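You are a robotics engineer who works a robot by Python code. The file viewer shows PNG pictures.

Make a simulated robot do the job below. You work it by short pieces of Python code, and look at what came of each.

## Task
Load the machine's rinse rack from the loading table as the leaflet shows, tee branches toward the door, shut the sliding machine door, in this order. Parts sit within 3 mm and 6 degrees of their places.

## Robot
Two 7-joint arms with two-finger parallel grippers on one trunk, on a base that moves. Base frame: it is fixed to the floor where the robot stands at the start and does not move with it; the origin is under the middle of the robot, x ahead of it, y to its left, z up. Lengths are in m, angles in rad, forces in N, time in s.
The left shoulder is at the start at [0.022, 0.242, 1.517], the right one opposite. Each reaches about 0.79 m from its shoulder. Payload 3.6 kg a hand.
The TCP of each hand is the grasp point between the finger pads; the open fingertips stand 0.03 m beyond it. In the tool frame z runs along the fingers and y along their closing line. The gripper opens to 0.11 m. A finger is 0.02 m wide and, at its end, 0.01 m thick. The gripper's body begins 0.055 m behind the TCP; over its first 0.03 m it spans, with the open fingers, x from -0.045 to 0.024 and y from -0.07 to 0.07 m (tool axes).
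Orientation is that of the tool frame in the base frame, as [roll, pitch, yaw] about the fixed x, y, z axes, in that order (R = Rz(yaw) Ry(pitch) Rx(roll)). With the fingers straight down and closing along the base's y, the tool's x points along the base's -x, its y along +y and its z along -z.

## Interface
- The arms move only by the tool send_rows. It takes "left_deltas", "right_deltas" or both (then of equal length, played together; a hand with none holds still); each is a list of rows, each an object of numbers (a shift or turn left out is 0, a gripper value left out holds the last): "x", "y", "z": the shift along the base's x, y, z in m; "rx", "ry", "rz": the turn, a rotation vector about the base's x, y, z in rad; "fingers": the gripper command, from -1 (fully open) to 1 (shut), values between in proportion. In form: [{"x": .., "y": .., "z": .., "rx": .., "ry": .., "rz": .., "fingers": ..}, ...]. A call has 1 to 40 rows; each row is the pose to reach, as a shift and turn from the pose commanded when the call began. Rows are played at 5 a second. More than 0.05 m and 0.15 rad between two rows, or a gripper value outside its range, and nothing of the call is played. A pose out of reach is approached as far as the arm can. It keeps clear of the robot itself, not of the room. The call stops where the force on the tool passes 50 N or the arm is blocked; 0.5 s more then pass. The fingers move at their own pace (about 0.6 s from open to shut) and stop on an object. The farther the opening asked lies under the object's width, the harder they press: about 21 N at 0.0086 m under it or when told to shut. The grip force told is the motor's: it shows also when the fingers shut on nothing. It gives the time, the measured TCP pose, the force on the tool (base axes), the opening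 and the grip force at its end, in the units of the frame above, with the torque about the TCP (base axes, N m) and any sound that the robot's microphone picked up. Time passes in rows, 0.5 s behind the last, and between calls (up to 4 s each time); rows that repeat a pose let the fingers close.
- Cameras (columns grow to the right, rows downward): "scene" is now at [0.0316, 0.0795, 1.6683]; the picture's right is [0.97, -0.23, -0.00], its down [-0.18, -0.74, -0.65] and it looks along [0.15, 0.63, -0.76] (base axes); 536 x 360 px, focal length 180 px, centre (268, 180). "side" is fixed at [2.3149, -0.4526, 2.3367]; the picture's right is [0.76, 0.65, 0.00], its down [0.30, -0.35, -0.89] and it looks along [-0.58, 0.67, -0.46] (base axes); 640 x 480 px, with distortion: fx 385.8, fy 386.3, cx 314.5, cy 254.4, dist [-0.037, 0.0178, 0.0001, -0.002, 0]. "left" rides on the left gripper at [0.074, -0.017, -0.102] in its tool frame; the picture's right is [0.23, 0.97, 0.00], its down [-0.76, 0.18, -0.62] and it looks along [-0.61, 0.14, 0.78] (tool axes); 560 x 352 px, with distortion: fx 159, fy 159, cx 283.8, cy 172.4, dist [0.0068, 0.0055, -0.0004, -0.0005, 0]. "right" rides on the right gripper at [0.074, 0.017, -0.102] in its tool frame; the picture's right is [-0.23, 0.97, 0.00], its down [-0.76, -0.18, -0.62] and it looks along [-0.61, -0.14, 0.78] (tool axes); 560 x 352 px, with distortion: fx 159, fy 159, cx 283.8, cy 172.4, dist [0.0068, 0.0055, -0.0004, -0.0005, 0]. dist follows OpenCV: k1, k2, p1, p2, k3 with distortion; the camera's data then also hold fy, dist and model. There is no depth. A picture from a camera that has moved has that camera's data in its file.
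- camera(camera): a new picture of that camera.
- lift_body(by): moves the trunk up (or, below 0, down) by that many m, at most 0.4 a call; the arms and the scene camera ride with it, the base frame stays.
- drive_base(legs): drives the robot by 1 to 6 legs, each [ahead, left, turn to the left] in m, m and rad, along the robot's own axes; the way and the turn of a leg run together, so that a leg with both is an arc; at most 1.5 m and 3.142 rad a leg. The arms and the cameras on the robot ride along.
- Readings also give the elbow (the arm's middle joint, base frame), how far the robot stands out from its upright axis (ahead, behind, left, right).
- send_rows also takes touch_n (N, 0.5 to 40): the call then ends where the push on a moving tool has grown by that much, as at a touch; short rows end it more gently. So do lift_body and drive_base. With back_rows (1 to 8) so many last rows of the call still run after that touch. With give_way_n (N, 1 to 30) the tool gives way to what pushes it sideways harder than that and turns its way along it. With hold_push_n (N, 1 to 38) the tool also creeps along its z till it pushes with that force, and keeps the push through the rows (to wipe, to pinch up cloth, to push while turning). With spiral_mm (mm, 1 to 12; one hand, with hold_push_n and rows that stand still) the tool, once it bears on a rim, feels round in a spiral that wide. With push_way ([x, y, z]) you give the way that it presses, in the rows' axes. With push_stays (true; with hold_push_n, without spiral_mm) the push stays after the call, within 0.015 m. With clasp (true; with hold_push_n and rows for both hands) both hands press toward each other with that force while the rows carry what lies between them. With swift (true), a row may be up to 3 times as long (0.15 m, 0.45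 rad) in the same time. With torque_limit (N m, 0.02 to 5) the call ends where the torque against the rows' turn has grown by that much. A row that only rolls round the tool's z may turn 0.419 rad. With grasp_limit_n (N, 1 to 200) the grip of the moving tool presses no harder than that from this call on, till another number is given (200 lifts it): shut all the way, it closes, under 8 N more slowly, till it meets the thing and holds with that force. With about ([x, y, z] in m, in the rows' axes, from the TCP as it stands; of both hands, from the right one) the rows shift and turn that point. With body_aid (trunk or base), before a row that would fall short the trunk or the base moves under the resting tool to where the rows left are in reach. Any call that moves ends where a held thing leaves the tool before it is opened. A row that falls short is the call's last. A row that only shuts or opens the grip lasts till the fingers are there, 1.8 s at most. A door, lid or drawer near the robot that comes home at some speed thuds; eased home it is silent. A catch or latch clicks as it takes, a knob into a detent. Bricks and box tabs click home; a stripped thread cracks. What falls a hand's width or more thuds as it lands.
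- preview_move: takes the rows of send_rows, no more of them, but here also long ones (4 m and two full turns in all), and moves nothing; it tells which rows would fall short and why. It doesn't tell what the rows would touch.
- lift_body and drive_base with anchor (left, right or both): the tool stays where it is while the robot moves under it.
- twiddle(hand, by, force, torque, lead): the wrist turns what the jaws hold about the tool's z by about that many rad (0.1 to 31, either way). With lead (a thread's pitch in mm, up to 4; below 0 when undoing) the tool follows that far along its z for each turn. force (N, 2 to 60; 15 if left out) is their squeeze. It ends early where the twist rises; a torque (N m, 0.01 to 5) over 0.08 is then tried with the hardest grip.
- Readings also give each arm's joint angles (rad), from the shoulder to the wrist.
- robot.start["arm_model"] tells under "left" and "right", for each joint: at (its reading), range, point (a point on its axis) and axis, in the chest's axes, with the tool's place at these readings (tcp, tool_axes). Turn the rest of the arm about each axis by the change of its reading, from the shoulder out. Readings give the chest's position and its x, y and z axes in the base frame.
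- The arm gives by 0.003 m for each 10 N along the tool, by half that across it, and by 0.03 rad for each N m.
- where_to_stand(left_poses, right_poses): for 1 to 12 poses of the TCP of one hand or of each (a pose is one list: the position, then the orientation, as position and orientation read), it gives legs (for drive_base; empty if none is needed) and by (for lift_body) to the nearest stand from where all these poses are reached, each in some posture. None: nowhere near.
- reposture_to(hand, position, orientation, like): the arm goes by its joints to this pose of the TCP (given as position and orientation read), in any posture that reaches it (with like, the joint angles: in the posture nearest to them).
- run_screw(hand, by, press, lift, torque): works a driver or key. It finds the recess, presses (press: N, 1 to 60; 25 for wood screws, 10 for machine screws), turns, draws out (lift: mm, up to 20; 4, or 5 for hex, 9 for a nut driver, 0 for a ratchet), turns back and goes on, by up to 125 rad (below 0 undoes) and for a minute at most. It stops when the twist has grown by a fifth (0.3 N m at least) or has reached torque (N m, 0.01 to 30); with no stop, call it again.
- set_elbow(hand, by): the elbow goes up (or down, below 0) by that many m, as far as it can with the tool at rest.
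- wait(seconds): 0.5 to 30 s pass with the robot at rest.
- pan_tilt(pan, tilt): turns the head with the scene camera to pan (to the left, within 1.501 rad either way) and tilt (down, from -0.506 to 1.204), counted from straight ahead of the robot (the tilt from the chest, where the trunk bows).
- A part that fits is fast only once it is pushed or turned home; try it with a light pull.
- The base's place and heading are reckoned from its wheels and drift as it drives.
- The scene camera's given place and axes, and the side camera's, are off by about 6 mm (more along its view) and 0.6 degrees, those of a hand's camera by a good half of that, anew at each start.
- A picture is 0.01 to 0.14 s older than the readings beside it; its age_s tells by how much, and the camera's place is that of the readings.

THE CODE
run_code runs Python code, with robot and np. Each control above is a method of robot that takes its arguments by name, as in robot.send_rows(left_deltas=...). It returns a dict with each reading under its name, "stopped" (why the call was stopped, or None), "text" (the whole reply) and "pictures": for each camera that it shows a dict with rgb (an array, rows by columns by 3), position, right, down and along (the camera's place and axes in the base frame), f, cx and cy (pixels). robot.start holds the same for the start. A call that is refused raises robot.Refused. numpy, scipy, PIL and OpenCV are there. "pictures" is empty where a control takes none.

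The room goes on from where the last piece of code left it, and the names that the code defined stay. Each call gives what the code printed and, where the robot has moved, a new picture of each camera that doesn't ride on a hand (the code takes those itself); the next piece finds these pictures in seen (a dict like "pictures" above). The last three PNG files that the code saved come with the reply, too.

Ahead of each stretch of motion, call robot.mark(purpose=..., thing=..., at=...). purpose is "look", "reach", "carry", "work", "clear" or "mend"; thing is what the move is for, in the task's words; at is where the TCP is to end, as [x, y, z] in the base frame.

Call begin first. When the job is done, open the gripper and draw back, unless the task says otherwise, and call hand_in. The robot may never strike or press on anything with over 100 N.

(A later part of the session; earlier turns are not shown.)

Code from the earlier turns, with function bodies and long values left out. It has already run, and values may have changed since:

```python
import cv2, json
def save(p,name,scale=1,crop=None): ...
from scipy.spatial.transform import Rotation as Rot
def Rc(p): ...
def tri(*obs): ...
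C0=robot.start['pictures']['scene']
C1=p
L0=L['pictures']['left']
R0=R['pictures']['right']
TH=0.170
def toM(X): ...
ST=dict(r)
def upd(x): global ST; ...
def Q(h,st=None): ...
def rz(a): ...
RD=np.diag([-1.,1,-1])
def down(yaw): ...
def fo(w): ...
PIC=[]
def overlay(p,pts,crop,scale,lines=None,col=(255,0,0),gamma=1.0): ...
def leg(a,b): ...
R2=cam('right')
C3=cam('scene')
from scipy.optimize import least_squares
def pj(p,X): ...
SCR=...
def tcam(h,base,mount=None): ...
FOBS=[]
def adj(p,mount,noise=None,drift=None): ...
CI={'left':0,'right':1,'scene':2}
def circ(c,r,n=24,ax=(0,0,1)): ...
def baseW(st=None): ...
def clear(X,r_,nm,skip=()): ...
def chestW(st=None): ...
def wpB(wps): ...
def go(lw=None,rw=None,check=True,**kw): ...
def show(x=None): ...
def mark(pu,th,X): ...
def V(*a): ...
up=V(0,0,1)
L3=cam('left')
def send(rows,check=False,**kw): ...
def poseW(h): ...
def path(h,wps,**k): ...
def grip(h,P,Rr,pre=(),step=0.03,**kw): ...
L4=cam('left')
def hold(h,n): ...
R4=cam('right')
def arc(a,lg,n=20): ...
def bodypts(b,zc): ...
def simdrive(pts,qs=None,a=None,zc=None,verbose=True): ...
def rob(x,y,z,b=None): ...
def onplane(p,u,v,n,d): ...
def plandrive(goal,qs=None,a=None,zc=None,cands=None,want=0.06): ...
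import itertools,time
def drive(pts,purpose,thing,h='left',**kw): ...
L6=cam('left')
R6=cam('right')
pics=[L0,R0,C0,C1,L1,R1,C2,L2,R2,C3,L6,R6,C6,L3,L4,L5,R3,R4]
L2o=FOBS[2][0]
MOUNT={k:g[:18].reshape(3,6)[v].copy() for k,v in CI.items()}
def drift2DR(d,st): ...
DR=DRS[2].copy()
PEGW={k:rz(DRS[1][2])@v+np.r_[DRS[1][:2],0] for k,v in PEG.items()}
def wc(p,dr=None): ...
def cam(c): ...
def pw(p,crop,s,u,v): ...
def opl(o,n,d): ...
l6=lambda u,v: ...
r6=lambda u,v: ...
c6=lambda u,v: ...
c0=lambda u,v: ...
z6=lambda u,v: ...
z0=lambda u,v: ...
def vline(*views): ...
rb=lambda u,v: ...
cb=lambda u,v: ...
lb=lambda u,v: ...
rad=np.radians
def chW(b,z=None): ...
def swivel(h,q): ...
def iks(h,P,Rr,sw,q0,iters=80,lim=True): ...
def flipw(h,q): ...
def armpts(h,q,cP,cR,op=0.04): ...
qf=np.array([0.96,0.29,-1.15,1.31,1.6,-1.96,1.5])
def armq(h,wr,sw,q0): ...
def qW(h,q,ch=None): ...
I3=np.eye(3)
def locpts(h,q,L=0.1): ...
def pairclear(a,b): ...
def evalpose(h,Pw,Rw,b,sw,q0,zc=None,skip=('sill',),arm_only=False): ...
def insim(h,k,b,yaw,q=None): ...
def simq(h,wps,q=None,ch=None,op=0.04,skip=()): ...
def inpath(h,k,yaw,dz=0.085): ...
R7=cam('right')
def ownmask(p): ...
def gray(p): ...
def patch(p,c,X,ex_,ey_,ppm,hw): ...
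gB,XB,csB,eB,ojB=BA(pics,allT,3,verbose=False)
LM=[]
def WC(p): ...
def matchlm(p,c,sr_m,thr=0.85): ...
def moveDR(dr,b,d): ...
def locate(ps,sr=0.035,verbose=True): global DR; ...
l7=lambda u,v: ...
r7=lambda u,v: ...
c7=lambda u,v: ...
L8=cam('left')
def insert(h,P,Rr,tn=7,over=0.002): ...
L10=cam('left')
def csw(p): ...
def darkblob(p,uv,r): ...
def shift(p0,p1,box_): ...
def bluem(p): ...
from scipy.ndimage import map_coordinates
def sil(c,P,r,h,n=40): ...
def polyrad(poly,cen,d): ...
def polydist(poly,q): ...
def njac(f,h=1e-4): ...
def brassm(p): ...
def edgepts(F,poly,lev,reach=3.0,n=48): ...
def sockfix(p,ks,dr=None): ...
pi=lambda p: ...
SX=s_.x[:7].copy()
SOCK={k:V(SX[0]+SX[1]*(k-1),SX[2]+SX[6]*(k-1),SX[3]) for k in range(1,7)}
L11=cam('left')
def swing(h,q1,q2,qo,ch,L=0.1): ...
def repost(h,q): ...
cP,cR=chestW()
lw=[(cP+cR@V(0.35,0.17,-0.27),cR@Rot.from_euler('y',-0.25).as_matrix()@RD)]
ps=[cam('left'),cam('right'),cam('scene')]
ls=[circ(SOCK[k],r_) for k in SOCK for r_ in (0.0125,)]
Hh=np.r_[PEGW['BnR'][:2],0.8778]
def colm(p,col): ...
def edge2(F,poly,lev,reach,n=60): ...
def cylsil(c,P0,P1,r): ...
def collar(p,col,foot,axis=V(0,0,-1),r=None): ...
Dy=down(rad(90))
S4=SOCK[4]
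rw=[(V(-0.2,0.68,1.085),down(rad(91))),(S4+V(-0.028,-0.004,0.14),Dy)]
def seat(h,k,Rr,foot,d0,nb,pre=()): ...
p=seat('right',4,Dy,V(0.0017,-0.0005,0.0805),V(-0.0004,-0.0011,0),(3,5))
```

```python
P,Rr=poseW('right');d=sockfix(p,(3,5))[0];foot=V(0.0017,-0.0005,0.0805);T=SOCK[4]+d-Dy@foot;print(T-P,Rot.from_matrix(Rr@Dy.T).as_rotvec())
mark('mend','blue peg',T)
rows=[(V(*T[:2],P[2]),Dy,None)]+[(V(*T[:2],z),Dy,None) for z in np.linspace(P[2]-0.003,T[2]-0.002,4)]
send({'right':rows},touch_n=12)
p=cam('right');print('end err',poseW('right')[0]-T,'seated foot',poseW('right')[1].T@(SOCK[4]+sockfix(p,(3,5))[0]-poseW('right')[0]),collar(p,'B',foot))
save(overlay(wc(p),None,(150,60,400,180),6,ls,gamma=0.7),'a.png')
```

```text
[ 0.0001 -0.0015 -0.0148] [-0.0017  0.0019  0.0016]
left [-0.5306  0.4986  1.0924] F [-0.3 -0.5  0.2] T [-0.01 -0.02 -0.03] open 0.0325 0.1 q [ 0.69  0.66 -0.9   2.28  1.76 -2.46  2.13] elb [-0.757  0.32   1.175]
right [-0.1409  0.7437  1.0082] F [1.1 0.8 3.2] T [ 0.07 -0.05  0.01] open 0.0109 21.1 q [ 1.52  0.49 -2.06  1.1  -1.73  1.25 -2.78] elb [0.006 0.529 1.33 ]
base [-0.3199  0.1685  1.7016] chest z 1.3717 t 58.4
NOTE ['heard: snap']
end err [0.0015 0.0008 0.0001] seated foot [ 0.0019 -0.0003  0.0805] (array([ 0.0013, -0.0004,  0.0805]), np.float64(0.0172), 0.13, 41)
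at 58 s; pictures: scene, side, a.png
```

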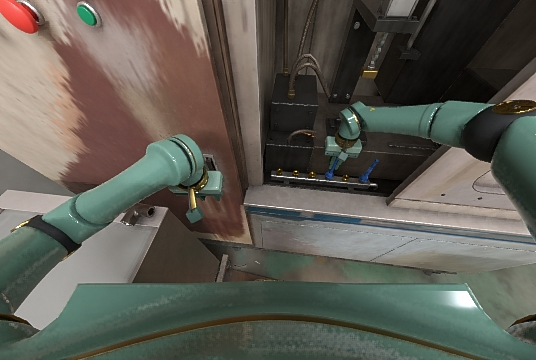

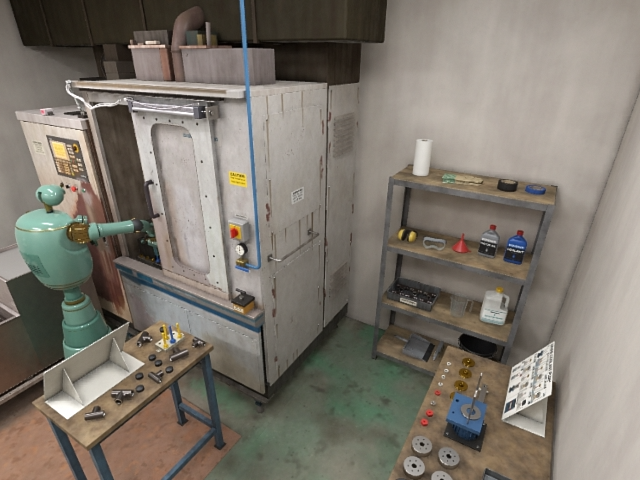

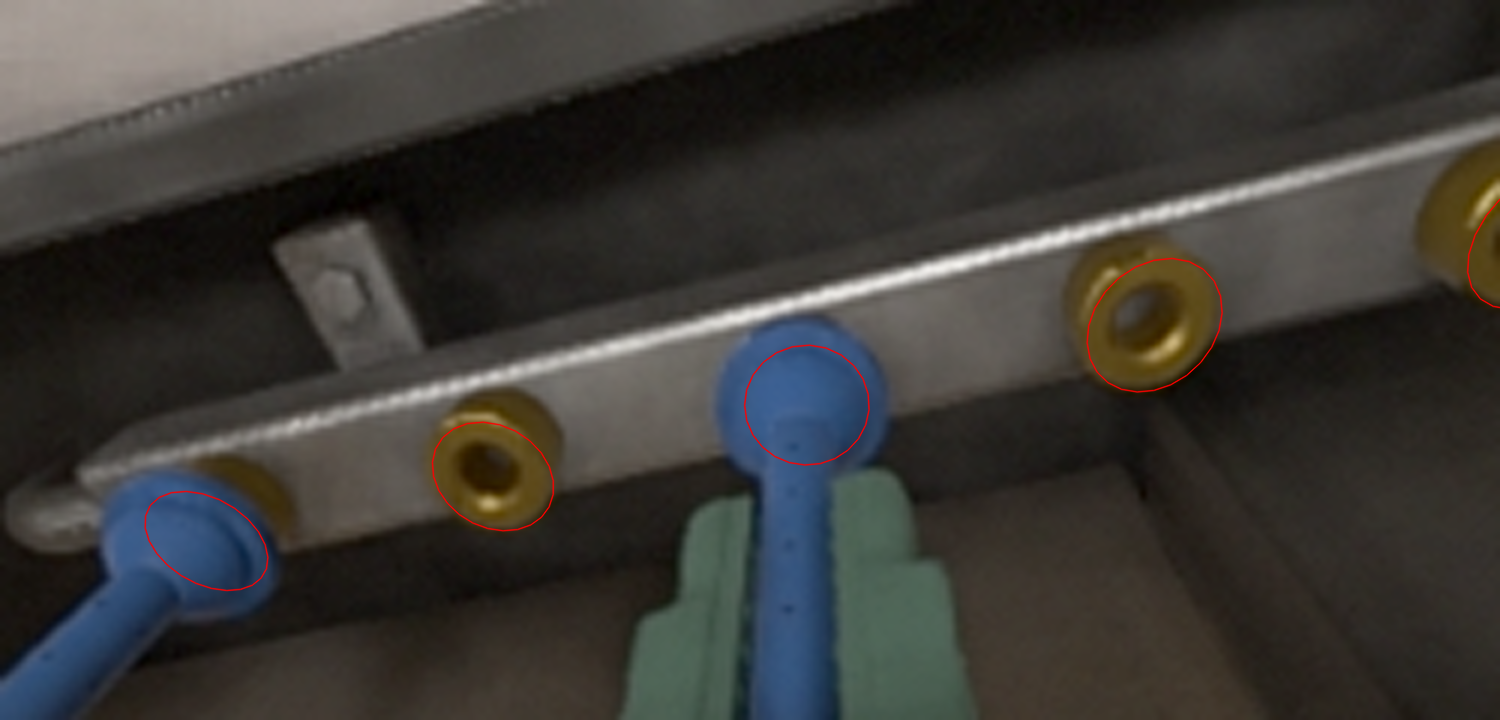

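```python
P,Rr=poseW('right');cP,cR=chestW();Rt=Rot.from_rotvec([0.78,-0.35,0]).as_matrix()@RD
rw=[(P+V(0,-0.003,0.04),Dy),(P+V(-0.02,-0.04,0.075),Dy),(V(-0.19,0.63,1.095),down(rad(95))),(cP+cR@V(0.355,-0.18,-0.28),cR@Rt)]
x=simq('right',rw);print(x)
mark('clear','blue peg',rw[-1][0])
if x['arm'][0][0]>0.025:
    send({'right':[(P+0.001*up,Rr,fo(0.032))]+path('right',rw)},check=True)
    for b in [(-0.2,0.0,rad(70)),(-0.2,-0.02,rad(60)),(-0.18,0.0,rad(80))]:
        qq=iks('right',V(0.36,-0.17,-0.27),Rot.from_euler('y',-0.45).as_matrix()@RD,rad(50),qf)[0]
        print(b,simdrive([b],verbose=False)[0],swing('right',Q('right'),qq,Q('left'),chW(b),0.03),np.round(qq,2))
```

```text
{'q': array([ 1.4435,  1.2239, -2.0016,  2.2065, -1.862 ,  0.3661, -2.3122]), 'err': np.float64(0.0001), 'mg': np.float64(0.23), 'J': 7, 'hand': [(0.015, 'hose2', 'hand')], 'arm': [(0.026, 'handle', 'upper')], 'j4': np.float64(1.15)}
left [-0.5304  0.4985  1.0924] F [ 0.  -0.4  0.4] T [ 0.    0.03 -0.01] open 0.0325 0.1 q [ 0.69  0.66 -0.9   2.28  1.76 -2.46  2.13] elb [-0.755  0.318  1.173]
right [-0.187   0.5463  1.0779] F [ 0.7 -0.8  0. ] T [ 0.04 -0.01  0.03] open 0.0318 0.1 q [ 1.41  1.22 -1.98  2.2  -1.88  0.37 -2.3 ] elb [0.184 0.396 1.335]
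base [-0.3199  0.1685  1.7016] chest z 1.3716 t 61.6
(-0.2, 0.0, np.float64(1.2217304763960306)) (0.062, 'cabinet', 'left', 'hand', (-0.32, 0.17, 1.7)) (0.182, (0.188, 'door', 'peg'), 0.051, 0.149, 0.0) [ 0.53  0.64 -0.82  2.36  1.42 -2.39  1.97]
(-0.2, -0.02, np.float64(1.0471975511965976)) (0.062, 'cabinet', 'left', 'hand', (-0.32, 0.17, 1.7)) (0.182, (0.244, 'handle', 'peg'), 0.051, 0.149, 0.0) [ 0.53  0.64 -0.82  2.36  1.42 -2.39  1.97]
(-0.18, 0.0, np.float64(1.3962634015954636)) (0.062, 'cabinet', 'left', 'hand', (-0.32, 0.17, 1.7)) (0.182, (0.145, 'door', 'peg'), 0.051, 0.149, 0.0) [ 0.53  0.64 -0.82  2.36  1.42 -2.39  1.97]
at 62 s; pictures: scene, side
```

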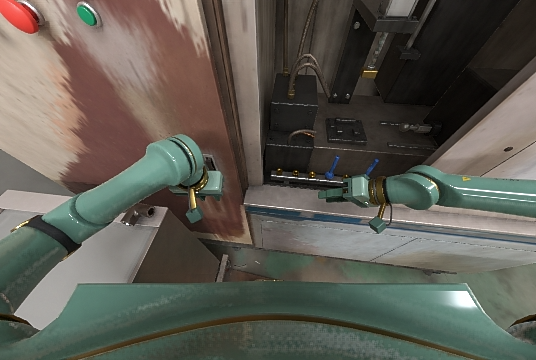

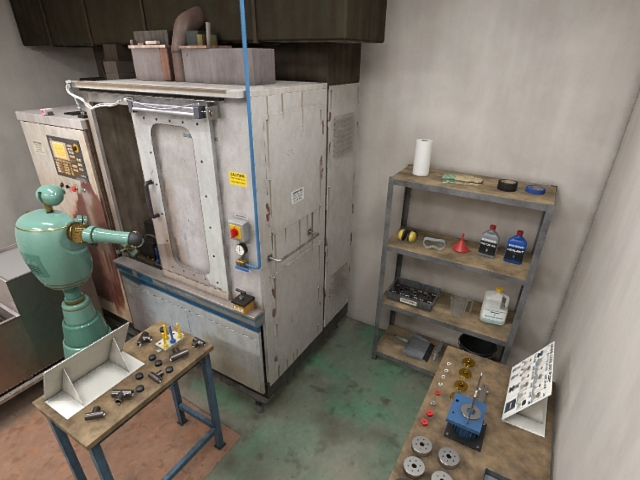

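```python
bW=(-0.16,0.03,rad(45))
qq=iks('right',V(0.37,-0.16,-0.27),Rot.from_euler('y',-0.45).as_matrix()@RD,rad(52),qf)[0]
print(swing('right',Q('right'),qq,Q('left'),chW(bW),0.03),np.round(qq,2))
drive([bW],'reach','yellow pegs',h='right')
repost('right',qq)
ps=[cam('left'),cam('right'),cam('scene')];locate(ps)
```

```text
(0.174, (0.238, 'leaflet', 'hand'), 0.06, 0.15, 0.0) [ 0.6   0.63 -0.88  2.31  1.41 -2.36  1.99]
   (0.045, 'cabinet', 'left', 'hand', (-0.27, 0.15, 1.47))
   (0.075, 'tank', 'body', 'base', (-0.32, 0.17, 1.7))
   (0.084, 'tank', 'left', 'upper', (-0.32, 0.17, 1.7))
   (0.092, 'post', 'left', 'hand', (-0.25, 0.13, 1.36))
   (0.102, 'door', 'right', 'hand', (-0.3, 0.16, 1.63))
left [-0.0375  0.4045  1.092 ] F [-0.8  0.1 -0.2] T [0.01 0.03 0.  ] open 0.0325 0.1 q [ 0.69  0.66 -0.9   2.28  1.76 -2.46  2.13] elb [-0.319  0.465  1.173]
right [0.216  0.1677 1.0784] F [ 0.3 -0.2  0.8] T [ 0.04 -0.02  0.  ] open 0.0318 0.1 q [ 1.41  1.22 -1.98  2.2  -1.88  0.37 -2.3 ] elb [ 0.332 -0.213  1.332]
base [-0.1576  0.0312  0.8146] chest z 1.3715 t 64.7
left [-0.0373  0.404   1.0929] F [-0.1  0.1 -0.9] T [-0.02  0.03  0.02] open 0.0325 0.1 q [ 0.7   0.66 -0.91  2.28  1.76 -2.46  2.14] elb [-0.322  0.468  1.177]
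right [0.2125 0.1927 1.0888] F [-0.3 -0.9 -0.4] T [-0.02 -0.02 -0.01] open 0.0318 0.1 q [ 0.59  0.63 -0.88  2.31  1.39 -2.34  1.96] elb [ 0.268 -0.111  1.153]
base [-0.1577  0.0314  0.8146] chest z 1.3726 t 69.9
fix: base [-0.1627  0.0314  0.7881] shift [-0.005   0.0001 -0.0265] inl 47 / 85 med 0.61 {'ltable': 6, 'lfloor': 5, 'lmach': 1, 'rtable': 13, 'sleaf': 4, 'stable': 7, 'sdoor': 7, 'sfloor': 4}
at 70 s; pictures: scene, side
```

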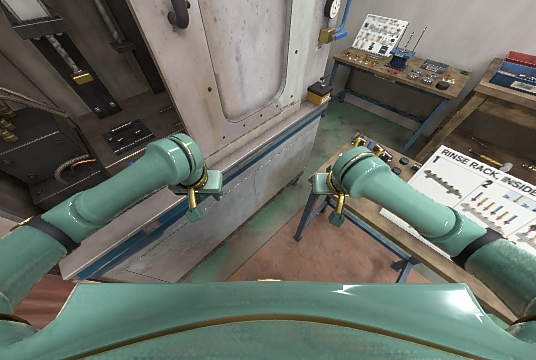

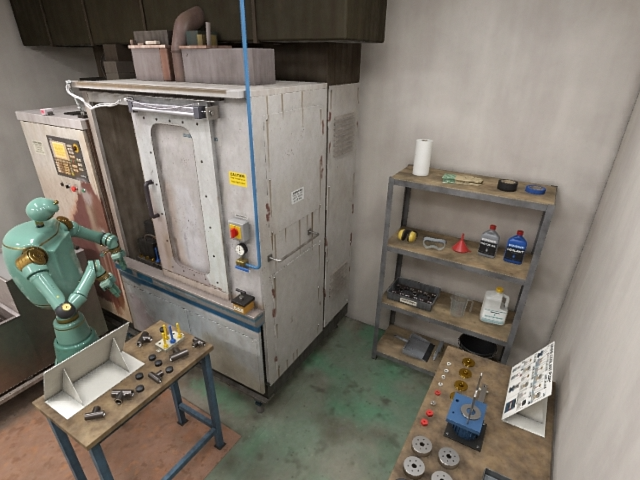

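```python
def tool(yaw,tilt): return rz(yaw)@Rot.from_euler('y',-tilt).as_matrix()@RD
TI=rad(35)
def carry(h,b=None,x=0.36,y=0.16,z=1.10,tilt=TI):
    b=baseW() if b is None else b;return (rob(x,y if h=='left' else -y,z,b),tool(b[2],tilt))
def drive(pts,purpose,thing,h='left',minc=0.02,**kw):
    global DR
    w=simdrive(pts,verbose=False);print('  ',w[0],w[1])
    if w[0][0]<minc: raise RuntimeError('too close')
    legs=[];a=baseW()
    for b in pts: legs.append(leg(a,b));a=np.array(b)
    b0=baseW();b1=np.array(pts[-1]);P=poseW(h)[0]
    mark(purpose,thing,rz(b1[2]-b0[2])@(P-np.r_[b0[:2],0])+np.r_[b1[:2],0])
    x=upd(robot.drive_base(legs=legs,**kw))
    b2=baseW();dh=(b2[2]-b1[2]+np.pi)%(2*np.pi)-np.pi
    if not x['stopped']: DR=moveDR(DR,b2,V(*(0.5*(b1[:2]-b2[:2])),-0.9*dh))
    show()
gY=V(*PEGW['Yn'][:2],0.947);gL=V(*PEGW['YfL'][:2],0.947)
def pegin(G,Rr): return [(G-0.035*Rr[:,2]+0.045*up,Rr),(G-0.045*Rr[:,2]+0.012*up,Rr),(G,Rr)]
for b in [(0.06,0.10,rad(12)),(0.08,0.11,rad(10)),(0.08,0.08,rad(15))]:
    print(b,simdrive([b],verbose=False)[:2])
    for h,G,yw in (('right',gY,15),('left',gL,0)):
        Rr=tool(rad(yw),TI);x=simq(h,pegin(G,Rr)+[(G+0.06*up,Rr),carry(h,b)],ch=chW(b));q=x.pop('q');print('  ',h,*x.values(),np.round(q,2))
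```

```text
(0.06, 0.1, np.float64(0.20943951023931956)) [(0.019, 'door', 'left', 'upper', (0.0, 0.1, 0.35)), (0.041, 'wallR', 'left', 'upper', (0.02, 0.1, 0.31))]
   right 0.0001 0.11 4 [(0.051, 'leaflet', 'hand')] [(0.172, 'ribs', 'fore')] 1.14 [ 0.48  0.64 -0.9   2.41  1.09 -2.26  1.9 ]
   left 0.0001 0.11 4 [(0.059, 'table', 'hand')] [(0.045, 'door', 'upper')] 0.87 [ 0.33  0.52 -0.72  2.41  1.04 -2.33  1.76]
(0.08, 0.11, np.float64(0.17453292519943295)) [(0.011, 'door', 'left', 'upper', (0.0, 0.1, 0.35)), (0.033, 'wallR', 'left', 'upper', (0.03, 0.11, 0.3))]
   right 0.0001 0.11 4 [(0.039, 'leaflet', 'hand')] [(0.165, 'ribs', 'fore')] 1.25 [ 0.49  0.65 -0.9   2.41  1.09 -2.25  1.91]
   left 0.0001 0.11 4 [(0.059, 'table', 'hand')] [(0.039, 'door', 'upper')] 1.07 [ 0.33  0.53 -0.73  2.41  1.04 -2.33  1.77]
(0.08, 0.08, np.float64(0.2617993877991494)) [(0.033, 'door', 'left', 'upper', (0.02, 0.08, 0.39)), (0.046, 'leaflet', 'right', 'hand', (0.08, 0.08, 0.26))]
   right 0.0001 0.11 4 [(0.033, 'leaflet', 'hand')] [(0.099, 'leaflet', 'fore')] 1.24 [ 0.5   0.65 -0.91  2.41  1.1  -2.25  1.91]
   left 0.0001 0.11 4 [(0.059, 'table', 'hand')] [(0.059, 'door', 'upper')] 0.95 [ 0.32  0.51 -0.72  2.41  1.04 -2.33  1.75]
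at 70 s; pictures: none, as the robot has not moved
```

```python
bA=(0.08,0.072,rad(13))
drive([bA],'reach','yellow pegs',h='right')
ps=[cam('left'),cam('right'),cam('scene')];locate(ps)
RR=tool(rad(15),TI);RL_=tool(rad(2),TI)
def pre(G,Rr): return G-0.02*Rr[:,2]+0.048*up
mark('reach','yellow peg',gY)
go(rw=[(pre(gY,RR)+V(-0.03,-0.03,0.04),RR),(pre(gY,RR),RR)],lw=[carry('left',x=0.38,y=0.19)])
pR_=cam('right');pL_=cam('left');locate([pR_],sr=0.01)
def peglines(names): 
    ls=[]
    for n in names: ls+=[circ(PEGW[n],0.005),circ(V(*PEGW[n][:2],0.881),0.017 if n[0]=='B' else 0.0138)]
    return ls
save(overlay(wc(pR_),None,(180,60,400,220),6,peglines(['Yn','YfR','Bf','YfL'])),'a.png')
```

```text
(0.039, 'door', 'left', 'upper', (0.02, 0.07, 0.37)) (0.049, 'leaflet', 'right', 'hand', (0.08, 0.07, 0.23))
left [0.3859 0.3183 1.0928] F [-0.3 -0.6 -0.1] T [-0.01 -0.04 -0.01] open 0.0325 0.0 q [ 0.7   0.66 -0.91  2.28  1.76 -2.47  2.14] elb [0.187 0.523 1.174]
right [0.4804 0.004  1.0899] F [ 0.3 -0.2  0.9] T [-0.01 -0.02  0.  ] open 0.0318 0.1 q [ 0.59  0.63 -0.88  2.31  1.39 -2.34  1.96] elb [ 0.356 -0.28   1.152]
base [0.0798 0.0716 0.2289] chest z 1.372 t 73.0
fix: base [0.0759 0.0743 0.2282] shift [-0.004   0.0027 -0.0008] inl 103 / 193 med 0.65 {'ltable': 21, 'lfloor': 1, 'rleaf': 31, 'rtable': 12, 'sleaf': 9, 'stable': 23, 'sdoor': 1, 'sfloor': 5}
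left [0.4047 0.3455 1.1021] F [-0.2 -0.3  0.6] T [ 0.    0.   -0.02] open 0.0325 0.1 q [ 0.46  0.71 -0.8   2.41  1.07 -2.15  1.77] elb [0.126 0.531 1.151]
right [0.5709 0.203  1.0135] F [-1.   0.3  0.3] T [ 0.02 -0.01 -0.01] open 0.0318 0.0 q [ 0.82  0.11 -1.18  1.45  0.72 -1.69  1.63] elb [ 0.388 -0.109  1.153]
base [0.0757 0.0744 0.2282] chest z 1.3727 t 75.7
fix: base [0.0734 0.0748 0.2276] shift [-0.0023  0.0005 -0.0005] inl 18 / 45 med 0.84 {'rtable': 18}
at 76 s; pictures: scene, side, a.png
```

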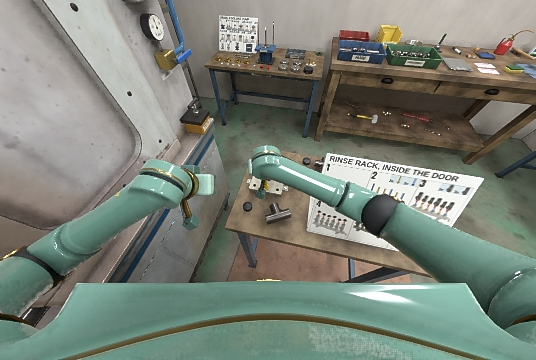

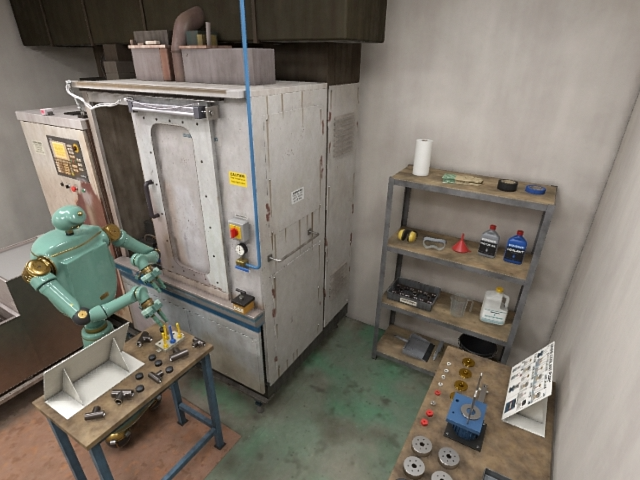

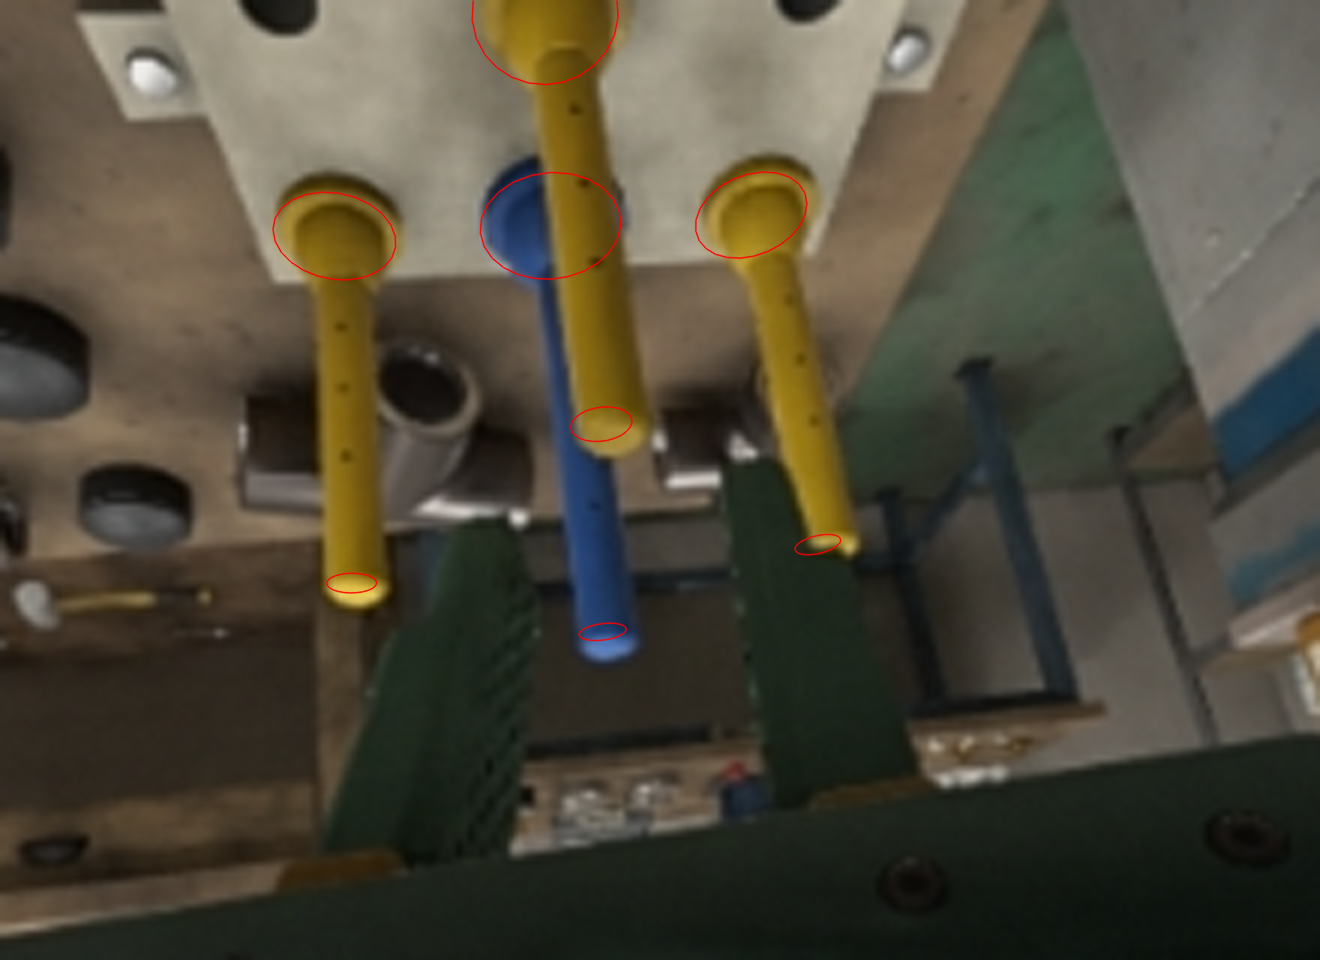

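```python
from scipy.sparse import coo_matrix,vstack as spv,hstack as sph,diags,csr_matrix
from scipy.sparse.linalg import spsolve
def stkey(p): return p['st']['robot x, y, heading']
def stations(pl):
    keys=[];out=[]
    for p in pl:
        b=np.array(stkey(p));t=p['st']['clock']
        for k,(bb,tt) in enumerate(keys):
            if np.abs(b-bb).max()<0.003 and abs(t-tt)<60: out.append(k);break
        else: keys.append((b,t));out.append(len(keys)-1)
    return out,len(keys)
def addviews(p):
    for l,uv in p.get('lm',[]):
        if not any(v[0] is p for v in l['views']): l['views'].append((p,uv))
def rematch(p,sr=0.008):
    p['lm']=matchlm(p,wc(p),sr)
    p['lm']=[(l,u) for l,u in p['lm'] if np.linalg.norm(pj(wc(p),l['X'])[0][0]-u)<3];addviews(p)
def BA2(iters=8,sig=0.35):
    global MOUNT
    pl=[];seen_={}
    for l in LM:
        for p,_ in l['views']:
            if id(p) not in seen_: seen_[id(p)]=len(pl);pl.append(p)
    order=np.argsort([p['st']['clock'] for p in pl],kind='stable');pl=[pl[i] for i in order];idx={id(p):k for k,p in enumerate(pl)}
    stn,nst=stations(pl);n=len(pl);N=len(LM)
    DR0=[next(p['DR'] for p,s_ in zip(pl,stn) if s_==k) for k in range(nst)];B0=[next(rz(DR0[k][2])@toM(np.r_[stkey(p)[:2],0])+np.r_[DR0[k][:2],0] for p,s_ in zip(pl,stn) if s_==k) for k in range(nst)]
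    obs=[(idx[id(p)],j,uv) for j,l in enumerate(LM) for p,uv in l['views']];oi=np.array([o[0] for o in obs]);oj=np.array([o[1] for o in obs]);ouv=np.array([o[2] for o in obs])
    X0=np.array([l['X'] for l in LM]);kind=np.array([l['kind'] for l in LM]);ng=18+6*n+3*nst+7;o3=18+6*n
    def camk(g,k):
        p=pl[k];m=g[6*CI[p['name']]:6*CI[p['name']]+6];c=adj({a:p[a] for a in p if a in ('position','right','down','along','f','fy','cx','cy','dist','raw','name','st')},m,g[18+6*k:24+6*k])
        dr=moveDR(DR0[stn[k]],B0[stn[k]],g[o3+3*stn[k]:o3+3*stn[k]+3]);Rw=rz(dr[2]-TH);c['position']=Rw@c['position']+np.r_[dr[:2],0];c['right'],c['down'],c['along']=Rc(c)@Rw.T;return c
    def res_g(g):
        M=g[:18].reshape(3,6);e=g[-7:]
        r_=[(M/np.array([[.002]*3+[.004]*3]*2+[[.004]*3+[.007]*3])).ravel(),(g[18:o3].reshape(n,6)/np.array([.0005]*3+[.0012]*3)).ravel(),(g[o3:o3+3*nst].reshape(nst,3)/np.array([[1e-5]*3]+[[.02,.02,.03]]*(nst-1))).ravel()]
        for h in ('left','right'):
            c=tcam(h,L0 if h=='left' else R0,M[CI[h]]);S=np.array([[0.024+e[0],y,-0.06+e[1]] for y in (-0.057-e[2],-0.026-e[3],0.026+e[3],0.057+e[2])])
            r_.append(((pj(c,S)[0]-SCR[h])/np.array([[1.5],[.5],[.5],[1.5]])).ravel())
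        for p,s_,o,uv in FOBS: r_.append((pj(tcam(p['name'],p,M[CI[p['name']]]),[0.009+e[4],s_*(o+0.013+e[5]),e[6]])[0][0]-uv)/0.7)
        r_.append(e/np.array([.002,.02,.02,.02,.001,.005,.003]));return np.concatenate(r_)
    g=np.zeros(ng);g[:18]=np.r_[MOUNT['left'],MOUNT['right'],MOUNT['scene']];g[-7:]=gB[-7:];X=X0.copy();sel=[np.where(oi==k)[0] for k in range(n)]
    for it in range(iters):
        r0=np.zeros((len(obs),2));rows=[];cols=[];vals=[];c_=max(0.6,2.5*0.6**it)
        for k in range(n):
            m=sel[k];c=camk(g,k);u0=pj(c,X[oj[m]])[0];r0[m]=u0-ouv[m];w=1/np.sqrt(1+(np.linalg.norm(r0[m],axis=1)/c_)**4)/sig
            ci=CI[pl[k]['name']]
            for a in list(range(18+6*k,24+6*k))+list(range(o3+3*stn[k],o3+3*stn[k]+3)):
                gg=g.copy();gg[a]+=1e-6;d=(pj(camk(gg,k),X[oj[m]])[0]-u0)*w[:,None]/1e-6
                for aa in ([a,6*ci+a-18-6*k] if a<o3 else [a]):
                    for b in range(2): rows.append(2*m+b);cols.append(np.full(len(m),aa));vals.append(d[:,b])
            for a in range(3):
                d=(pj(c,X[oj[m]]+1e-6*I3[a])[0]-u0)*w[:,None]/1e-6
                for b in range(2): rows.append(2*m+b);cols.append(ng+3*oj[m]+a);vals.append(d[:,b])
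            r0[m]*=w[:,None]
        J1=coo_matrix((np.concatenate(vals),(np.concatenate(rows),np.concatenate(cols))),shape=(2*len(obs),ng+3*N))
        rg=res_g(g);Jg=np.zeros((len(rg),ng))
        for k in range(ng):
            if 18<=k<ng-7 and it>0: Jg[:,k]=Jg0[:,k];continue
            gg=g.copy();gg[k]+=1e-6;Jg[:,k]=(res_g(gg)-rg)/1e-6
        Jg0=Jg;wx=np.ones((N,3))/0.05;wx[kind=='floor',2]=1/0.003;Xp=X0.copy();Xp[kind=='floor',2]=0
        J=spv([J1,sph([csr_matrix(Jg),csr_matrix((len(rg),3*N))]),sph([csr_matrix((3*N,ng)),diags(wx.ravel())])]).tocsr()
        d=spsolve((J.T@J).tocsc(),-J.T@np.r_[r0.ravel(),rg,((X-Xp)*wx).ravel()]);g+=d[:ng];X+=d[ng:].reshape(N,3)
    e=np.zeros(len(obs))
    for k in range(n): e[sel[k]]=np.linalg.norm(pj(camk(g,k),X[oj[sel[k]]])[0]-ouv[sel[k]],axis=1)
    Nz=g[18:o3].reshape(n,6)
    print('pics',n,'stations',nst,'median px',np.median(e),'inl',(e<1).mean(),'\nmount\n',g[:18].reshape(3,6)*1000,'\ngrip',g[-7:]*1000,'noise rms',np.std(Nz,0)*1000)
    return dict(g=g,X=X,pl=pl,stn=stn,e=e,oj=oj,oi=oi,Nz=Nz,DR=[moveDR(DR0[k],B0[k],g[o3+3*k:o3+3*k+3]) for k in range(nst)],cams=[camk(g,k) for k in range(n)])
for p in PIC:
    if 'DR' in p and p['st']['clock']>28 and not any(p is x for x in pics): rematch(p)
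t0=time.time();res=BA2();print(time.time()-t0)
for p,nz,k in zip(res['pl'],res['Nz'],range(99)): print(p['name'],p['st']['clock'],(res['oi']==k).sum(),np.round(nz*1000,1))
```

```text
pics 36 stations 8 median px 0.12739395391684794 inl 0.968583283935981 
mount
 [[ 0.7689  0.2326 -2.2979  1.1937  6.2371 -3.6544]
 [ 0.2706 -0.2087 -4.0989  4.854  -0.4053 -3.5201]
 [-0.4679  4.9866 -3.6113  4.0006  1.4179 -1.1739]] 
grip [ -0.8359  -3.7666 -10.9261  -0.8616   0.5549   1.6693   1.475 ] noise rms [0.2001 0.2018 0.2721 0.6241 0.6833 0.4389]
2.3387696743011475
left 0.0 100 [ 0.3  0.3 -0.3 -0.2  0.3  0.7]
right 0.0 146 [ 0.1 -0.1  0.3  0.1  0.6 -0.3]
scene 0.0 28 [-0.1  0.2  0.  -0.3  0.   1.1]
scene 1.9 131 [ 0.1  0.  -0.3 -0.1  0.4  0. ]
left 8.0 108 [-0.1  0.2  0.5 -0.4 -0.8 -0.2]
scene 8.0 86 [ 0.   0.1 -0.5 -0.1  0.1 -0.2]
right 8.0 53 [-0.1 -0.3  0.6 -1.1  1.4 -0.4]
right 10.9 87 [ 0.5  0.2 -0.4  0.3  1.1  0.3]
scene 10.9 143 [ 0.  -0.1  0.1  0.4 -0.5 -0.4]
left 10.9 42 [ 0.1 -0.2 -0.1  0.2 -0.8 -0. ]
left 10.9 45 [ 0.  -0.1 -0.3  0.2 -0.5 -0.1]
left 12.4 50 [-0.2  0.5 -0.5  0.  -0.3  0.2]
left 14.4 32 [ 0.2 -0.1  0.3 -0.5  0.3 -0.7]
left 16.9 18 [-0.6  0.  -0.2 -0.3 -1.  -0.1]
right 16.9 23 [ 0.  -0.  -0.1  0.  -0.1  0.1]
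right 18.6 17 [-0.1 -0.   0.3  0.4  0.4  0.1]
right 27.0 17 [ 0.   0.1 -0.1 -0.5 -0.8  0.5]
scene 27.0 10 [ 0.   0.   0.  -0.2  1.1  0.2]
left 27.0 13 [ 0.  -0.   0.  -1.3  1.9 -0.6]
right 29.4 53 [ 0.1  0.1 -0.4 -0.6 -0.7 -0. ]
scene 29.4 37 [-0.   0.   0.1 -0.3 -0.6 -0. ]
left 29.4 13 [-0.2 -0.   0.2  0.3  0.6  0.2]
right 41.5 29 [-0.1  0.3 -0.2 -0.8 -0.4 -0.6]
scene 41.5 20 [-0.1  0.1  0.1 -0.6  0.2  0. ]
left 41.5 6 [ 0.1 -0.  -0.   0.4 -0.   0.1]
scene 53.2 5 [-0.1 -0.1  0.1  0.6 -0.6 -0.4]
right 53.2 5 [-0.1 -0.2 -0.1  1.8 -0.9 -0.1]
left 53.2 1 [-0.1  0.2 -0.  -0.2 -0.2 -0.4]
right 69.9 41 [ 0.1  0.1 -0.2 -0.1  0.  -0.3]
scene 69.9 31 [ 0.1 -0.1  0.4  0.5 -0.1  0.5]
left 69.9 22 [ 0.  -0.1 -0.2  0.   0.5  0.6]
right 73.0 78 [-0.2 -0.3  0.3  0.2  0.1 -0.2]
scene 73.0 45 [-0.   0.  -0.   0.2 -0.1 -1. ]
left 73.0 66 [ 0.4  0.3  0.4  0.   0.8 -0.4]
right 75.7 43 [-0.5 -0.6 -0.2  1.  -0.9  0.9]
left 75.7 43 [ 0.1 -0.4  0.   1.7 -0.2  0.3]
at 76 s; pictures: none, as the robot has not moved
```

```python
def adopt(res):
    global MOUNT,DR
    MOUNT={k:res['g'][6*v:6*v+6].copy() for k,v in CI.items()}
    for l,x in zip(LM,res['X']): l['X']=x
    k=0
    for l in LM:
        ok=res['e'][k:k+len(l['views'])]<0.8;k+=len(l['views']);l['views']=[v for v,o in zip(l['views'],ok) if o]
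    LM[:]=[l for l in LM if len(l['views'])>=2]
    for p in PIC+[L0,R0,C0,C1]+res['pl']:
        p.pop('wckey',None)
        for q,s_ in zip(res['pl'],res['stn']):
            if np.abs(np.array(stkey(p))-stkey(q)).max()<0.003 and abs(p['st']['clock']-q['st']['clock'])<60: p['DR']=res['DR'][s_].copy();break
    for q,c in zip(res['pl'],res['cams']): q['ba']=c
    DR=PIC[-1]['DR'].copy()
adopt(res);print(baseW())
def pb(p,crop,s,u,v): return (p.get('ba') or wc(p),crop[0]+(u+0.5)/s-0.5,crop[1]+(v+0.5)/s-0.5)
a=lambda u,v:pb(L2o,(220,85),12,u,v);b=lambda u,v:pb(R2,(350,60),10,u,v);c=lambda u,v:pb(C3,(200,175),16,u,v);d_=lambda u,v:pb(L3,(180,50),6,u,v);e3=lambda u,v:pb(pR_,(180,60),6,u,v)
for n,o in dict(Yn=[a(550,554),b(890,421),c(496,472),d_(334,454),e3(611,433)],YfR=[a(204,755),b(491,753),c(757,268),d_(66,645),e3(356,591)],Bf=[a(485,882),b(842,741),c(522,224),d_(303,741),e3(609,646)],YfL=[a(761,889),b(1080,657),d_(558,735)]).items():
    X_,e_=tri(*o);print(n,X_,e_,X_-PEGW[n]);PEGW[n]=X_
save(overlay(wc(pR_),None,(180,40,400,200),6,peglines(['Yn','YfR','Bf','YfL'])),'a.png')
rackpics=[p for p in PIC if 29<p['st']['clock']<59 and p['name']!='scene' and np.linalg.norm(wc(p)['position']-SOCK[4])<0.33]
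def fitrack(pl,occ):
    global SX,SOCK
    obs=[]
    for i,p in enumerate(pl):
        F=brassm(p)
        for k in range(1,7):
            if k in occ(p): continue
            q=edgepts(F,sil(WC(p),SOCK[k],SX[4],SX[5]),0.06,2)
            if len(q)>40: obs.append((i,k,q))
    def f(x): return np.r_[np.concatenate([polydist(sil(WC(pl[i]),V(x[0]+x[1]*(k-1),x[2]+x[6]*(k-1),x[3])+x[7+3*i:10+3*i],x[4],x[5]),q) for i,k,q in obs]),x[7:]/0.001]
    s_=least_squares(f,np.r_[SX,np.zeros(3*len(pl))],loss='soft_l1',f_scale=0.3,x_scale=0.001,jac=njac(f),max_nfev=8)
    print(np.round(s_.x[:7],5),np.median(np.abs(s_.fun)),len(obs));print(np.round(s_.x[7:].reshape(-1,3)*1000,1))
    SX=s_.x[:7].copy();SOCK={k:V(SX[0]+SX[1]*(k-1),SX[2]+SX[6]*(k-1),SX[3]) for k in range(1,7)}
fitrack(rackpics,lambda p:(6,) if p['st']['clock']<55 else (4,6))
```

```text
[0.0765 0.0742 0.229 ]
Yn [0.5801 0.2067 0.9721] [0.0005, 0.0001, 0.0002, 0.0003, 0.0003] [-0.0022  0.0004  0.003 ]
YfR [0.6324 0.1571 0.9724] [0.0005, 0.0005, 0.0009, 0.0003, 0.0003] [-0.0024  0.0007  0.0029]
Bf [0.632  0.2074 0.9892] [0.0011, 0.0009, 0.0005, 0.0002, 0.0006] [-0.0029  0.0002  0.0038]
YfL [0.6315 0.2568 0.973 ] [0.0001, 0.0002, 0.0003] [-0.0026  0.0002  0.003 ]
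[-0.3476  0.068   0.7402  0.9284  0.0123  0.0167  0.0006] 0.256715545373865 21
[[ 0.   1.  -0.6]
 [ 0.3  1.1 -0.6]
 [-0.6  0.4 -0.2]
 [-0.   1.2 -0.5]
 [-0.3 -1.1  0.4]
 [-0.  -0.9  0.1]
 [ 0.  -2.  -0.5]
 [ 1.1 -1.   0.3]]
at 76 s; pictures: a.png
```

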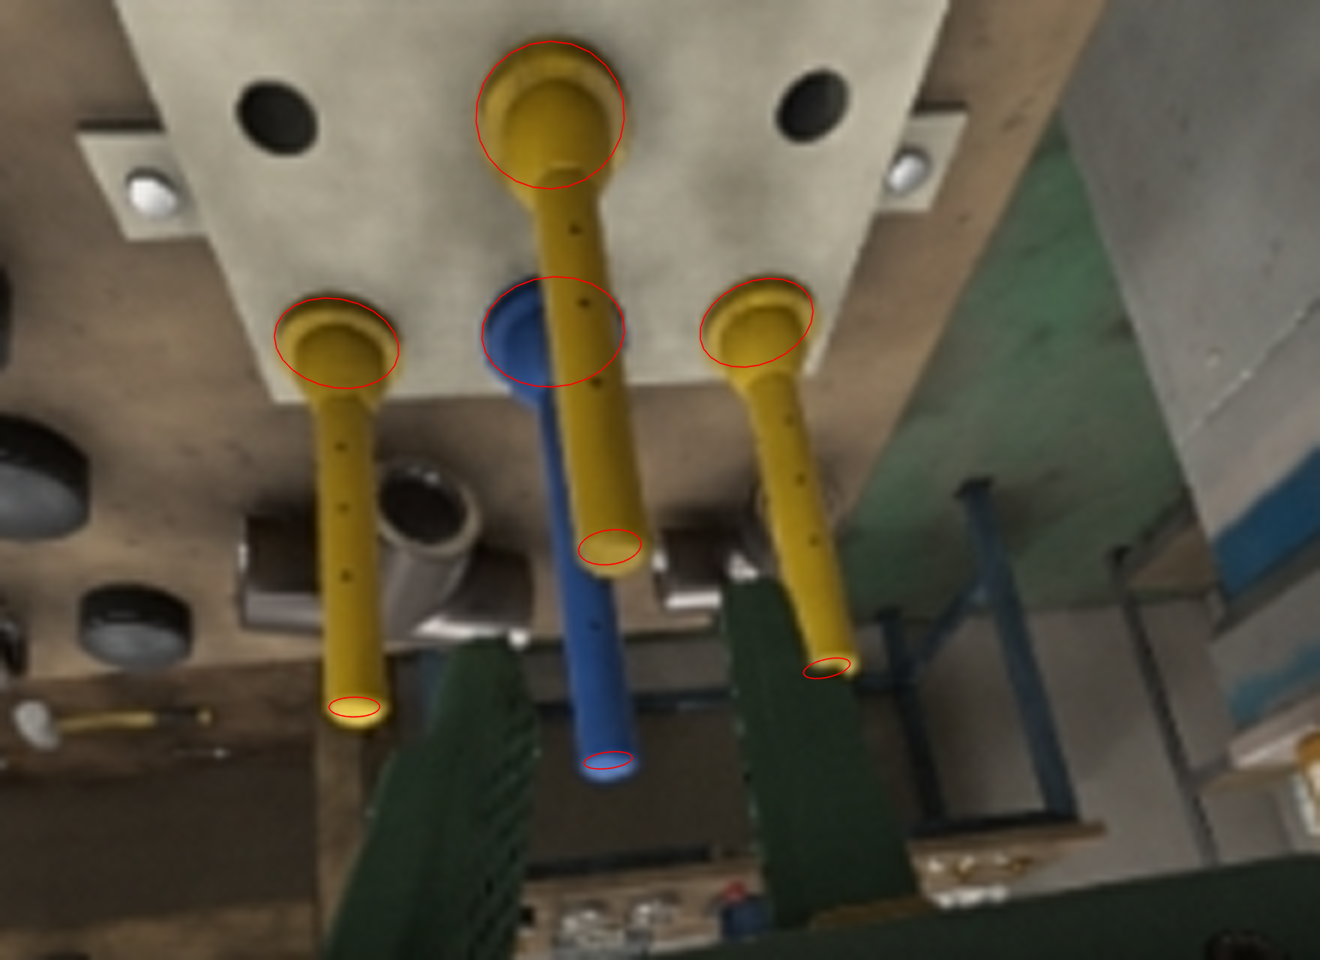

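```python
PLATE=0.8793
gY=V(*PEGW['Yn'][:2],0.950);gL=V(*PEGW['YfL'][:2],0.950)
mark('reach','yellow peg',gY)
grip('right',gY,RR)
p=cam('right');P,Rr=poseW('right');footR=Rr.T@(V(*PEGW['Yn'][:2],PLATE)-P);axR=Rr.T@up;print(P-gY,footR,collar(p,'Y',footR,axR))
save(overlay(wc(p),None,(180,0,400,220),4,peglines(['Yn','YfR','Bf','YfL'])),'a.png')
hd=baseW()[2]
rw=[(P+0.035*up,RR),(P+V(-0.03,-0.015,0.1),RR),carry('right',x=0.36,y=0.14,z=1.11)]
lw=[(pre(gL,RL_)+V(-0.06,0.04,0.05),RL_),(pre(gL,RL_),RL_)]
print(simq('right',rw),simq('left',lw))
if ST['right_opening']>0.008 and np.abs(ST['right_ft_force']).max()<6:
    mark('carry','yellow peg',rw[-1][0])
    rr_=path('right',rw,step=0.035);ll_=path('left',lw)
    send({'right':rr_,'left':hold('left',4)+ll_},check=True)
    p=cam('left');locate([p],sr=0.01);save(overlay(wc(p),None,(180,40,400,200),6,peglines(['YfR','Bf','YfL'])),'b.png')
```

```text
left [0.4053 0.3457 1.1022] F [-0.1 -0.1  0.4] T [0.01 0.03 0.01] open 0.0325 0.0 q [ 0.46  0.71 -0.8   2.41  1.07 -2.15  1.77] elb [0.127 0.531 1.151]
right [0.5801 0.2076 0.949 ] F [-1.4 -0.4 -0.9] T [0.02 0.02 0.02] open 0.0109 21.4 q [ 0.8   0.06 -1.27  1.23  0.6  -1.42  1.58] elb [ 0.381 -0.093  1.148]
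base [0.0765 0.0742 0.229 ] chest z 1.3727 t 77.4
[ 0.0005  0.0012 -0.0004] [ 0.0409 -0.0013  0.0572] (array([ 0.0391, -0.0007,  0.0585]), np.float64(0.014), 0.27, 41)
{'q': array([ 0.4674,  0.5357, -0.8652,  2.4499,  1.1646, -2.4688,  1.9983]), 'err': np.float64(0.0001), 'mg': np.float64(0.06), 'J': 4, 'hand': [(0.06, 'leaflet', 'hand')], 'arm': [(0.102, 'leaflet', 'fore')], 'j4': np.float64(1.3)} {'q': array([ 0.808 ,  0.1982, -0.9874,  1.3609,  0.7483, -1.4363,  1.1349]), 'err': np.float64(0.0), 'mg': np.float64(0.18), 'J': 4, 'hand': [(0.126, 'table', 'hand')], 'arm': [(0.049, 'door', 'upper')], 'j4': np.float64(1.36)}
left [0.6185 0.2554 1.014 ] F [ 0.3 -0.2  0.2] T [ 0.03 -0.01 -0.01] open 0.0325 0.0 q [ 0.8   0.19 -0.98  1.36  0.73 -1.44  1.14] elb [0.264 0.408 1.154]
right [0.46   0.0175 1.1113] F [-0.3  0.2 -0.2] T [0.01 0.02 0.04] open 0.0109 21.4 q [ 0.49  0.57 -0.9   2.45  1.15 -2.43  2.  ] elb [ 0.334 -0.266  1.128]
base [0.0765 0.0743 0.229 ] chest z 1.3732 t 80.3
fix: base [0.0759 0.0751 0.2277] shift [-0.0006  0.0008 -0.0013] inl 12 / 20 med 0.57 {'ltable': 11, 'ldoor': 1}
at 80 s; pictures: scene, side, a.png, b.png
```

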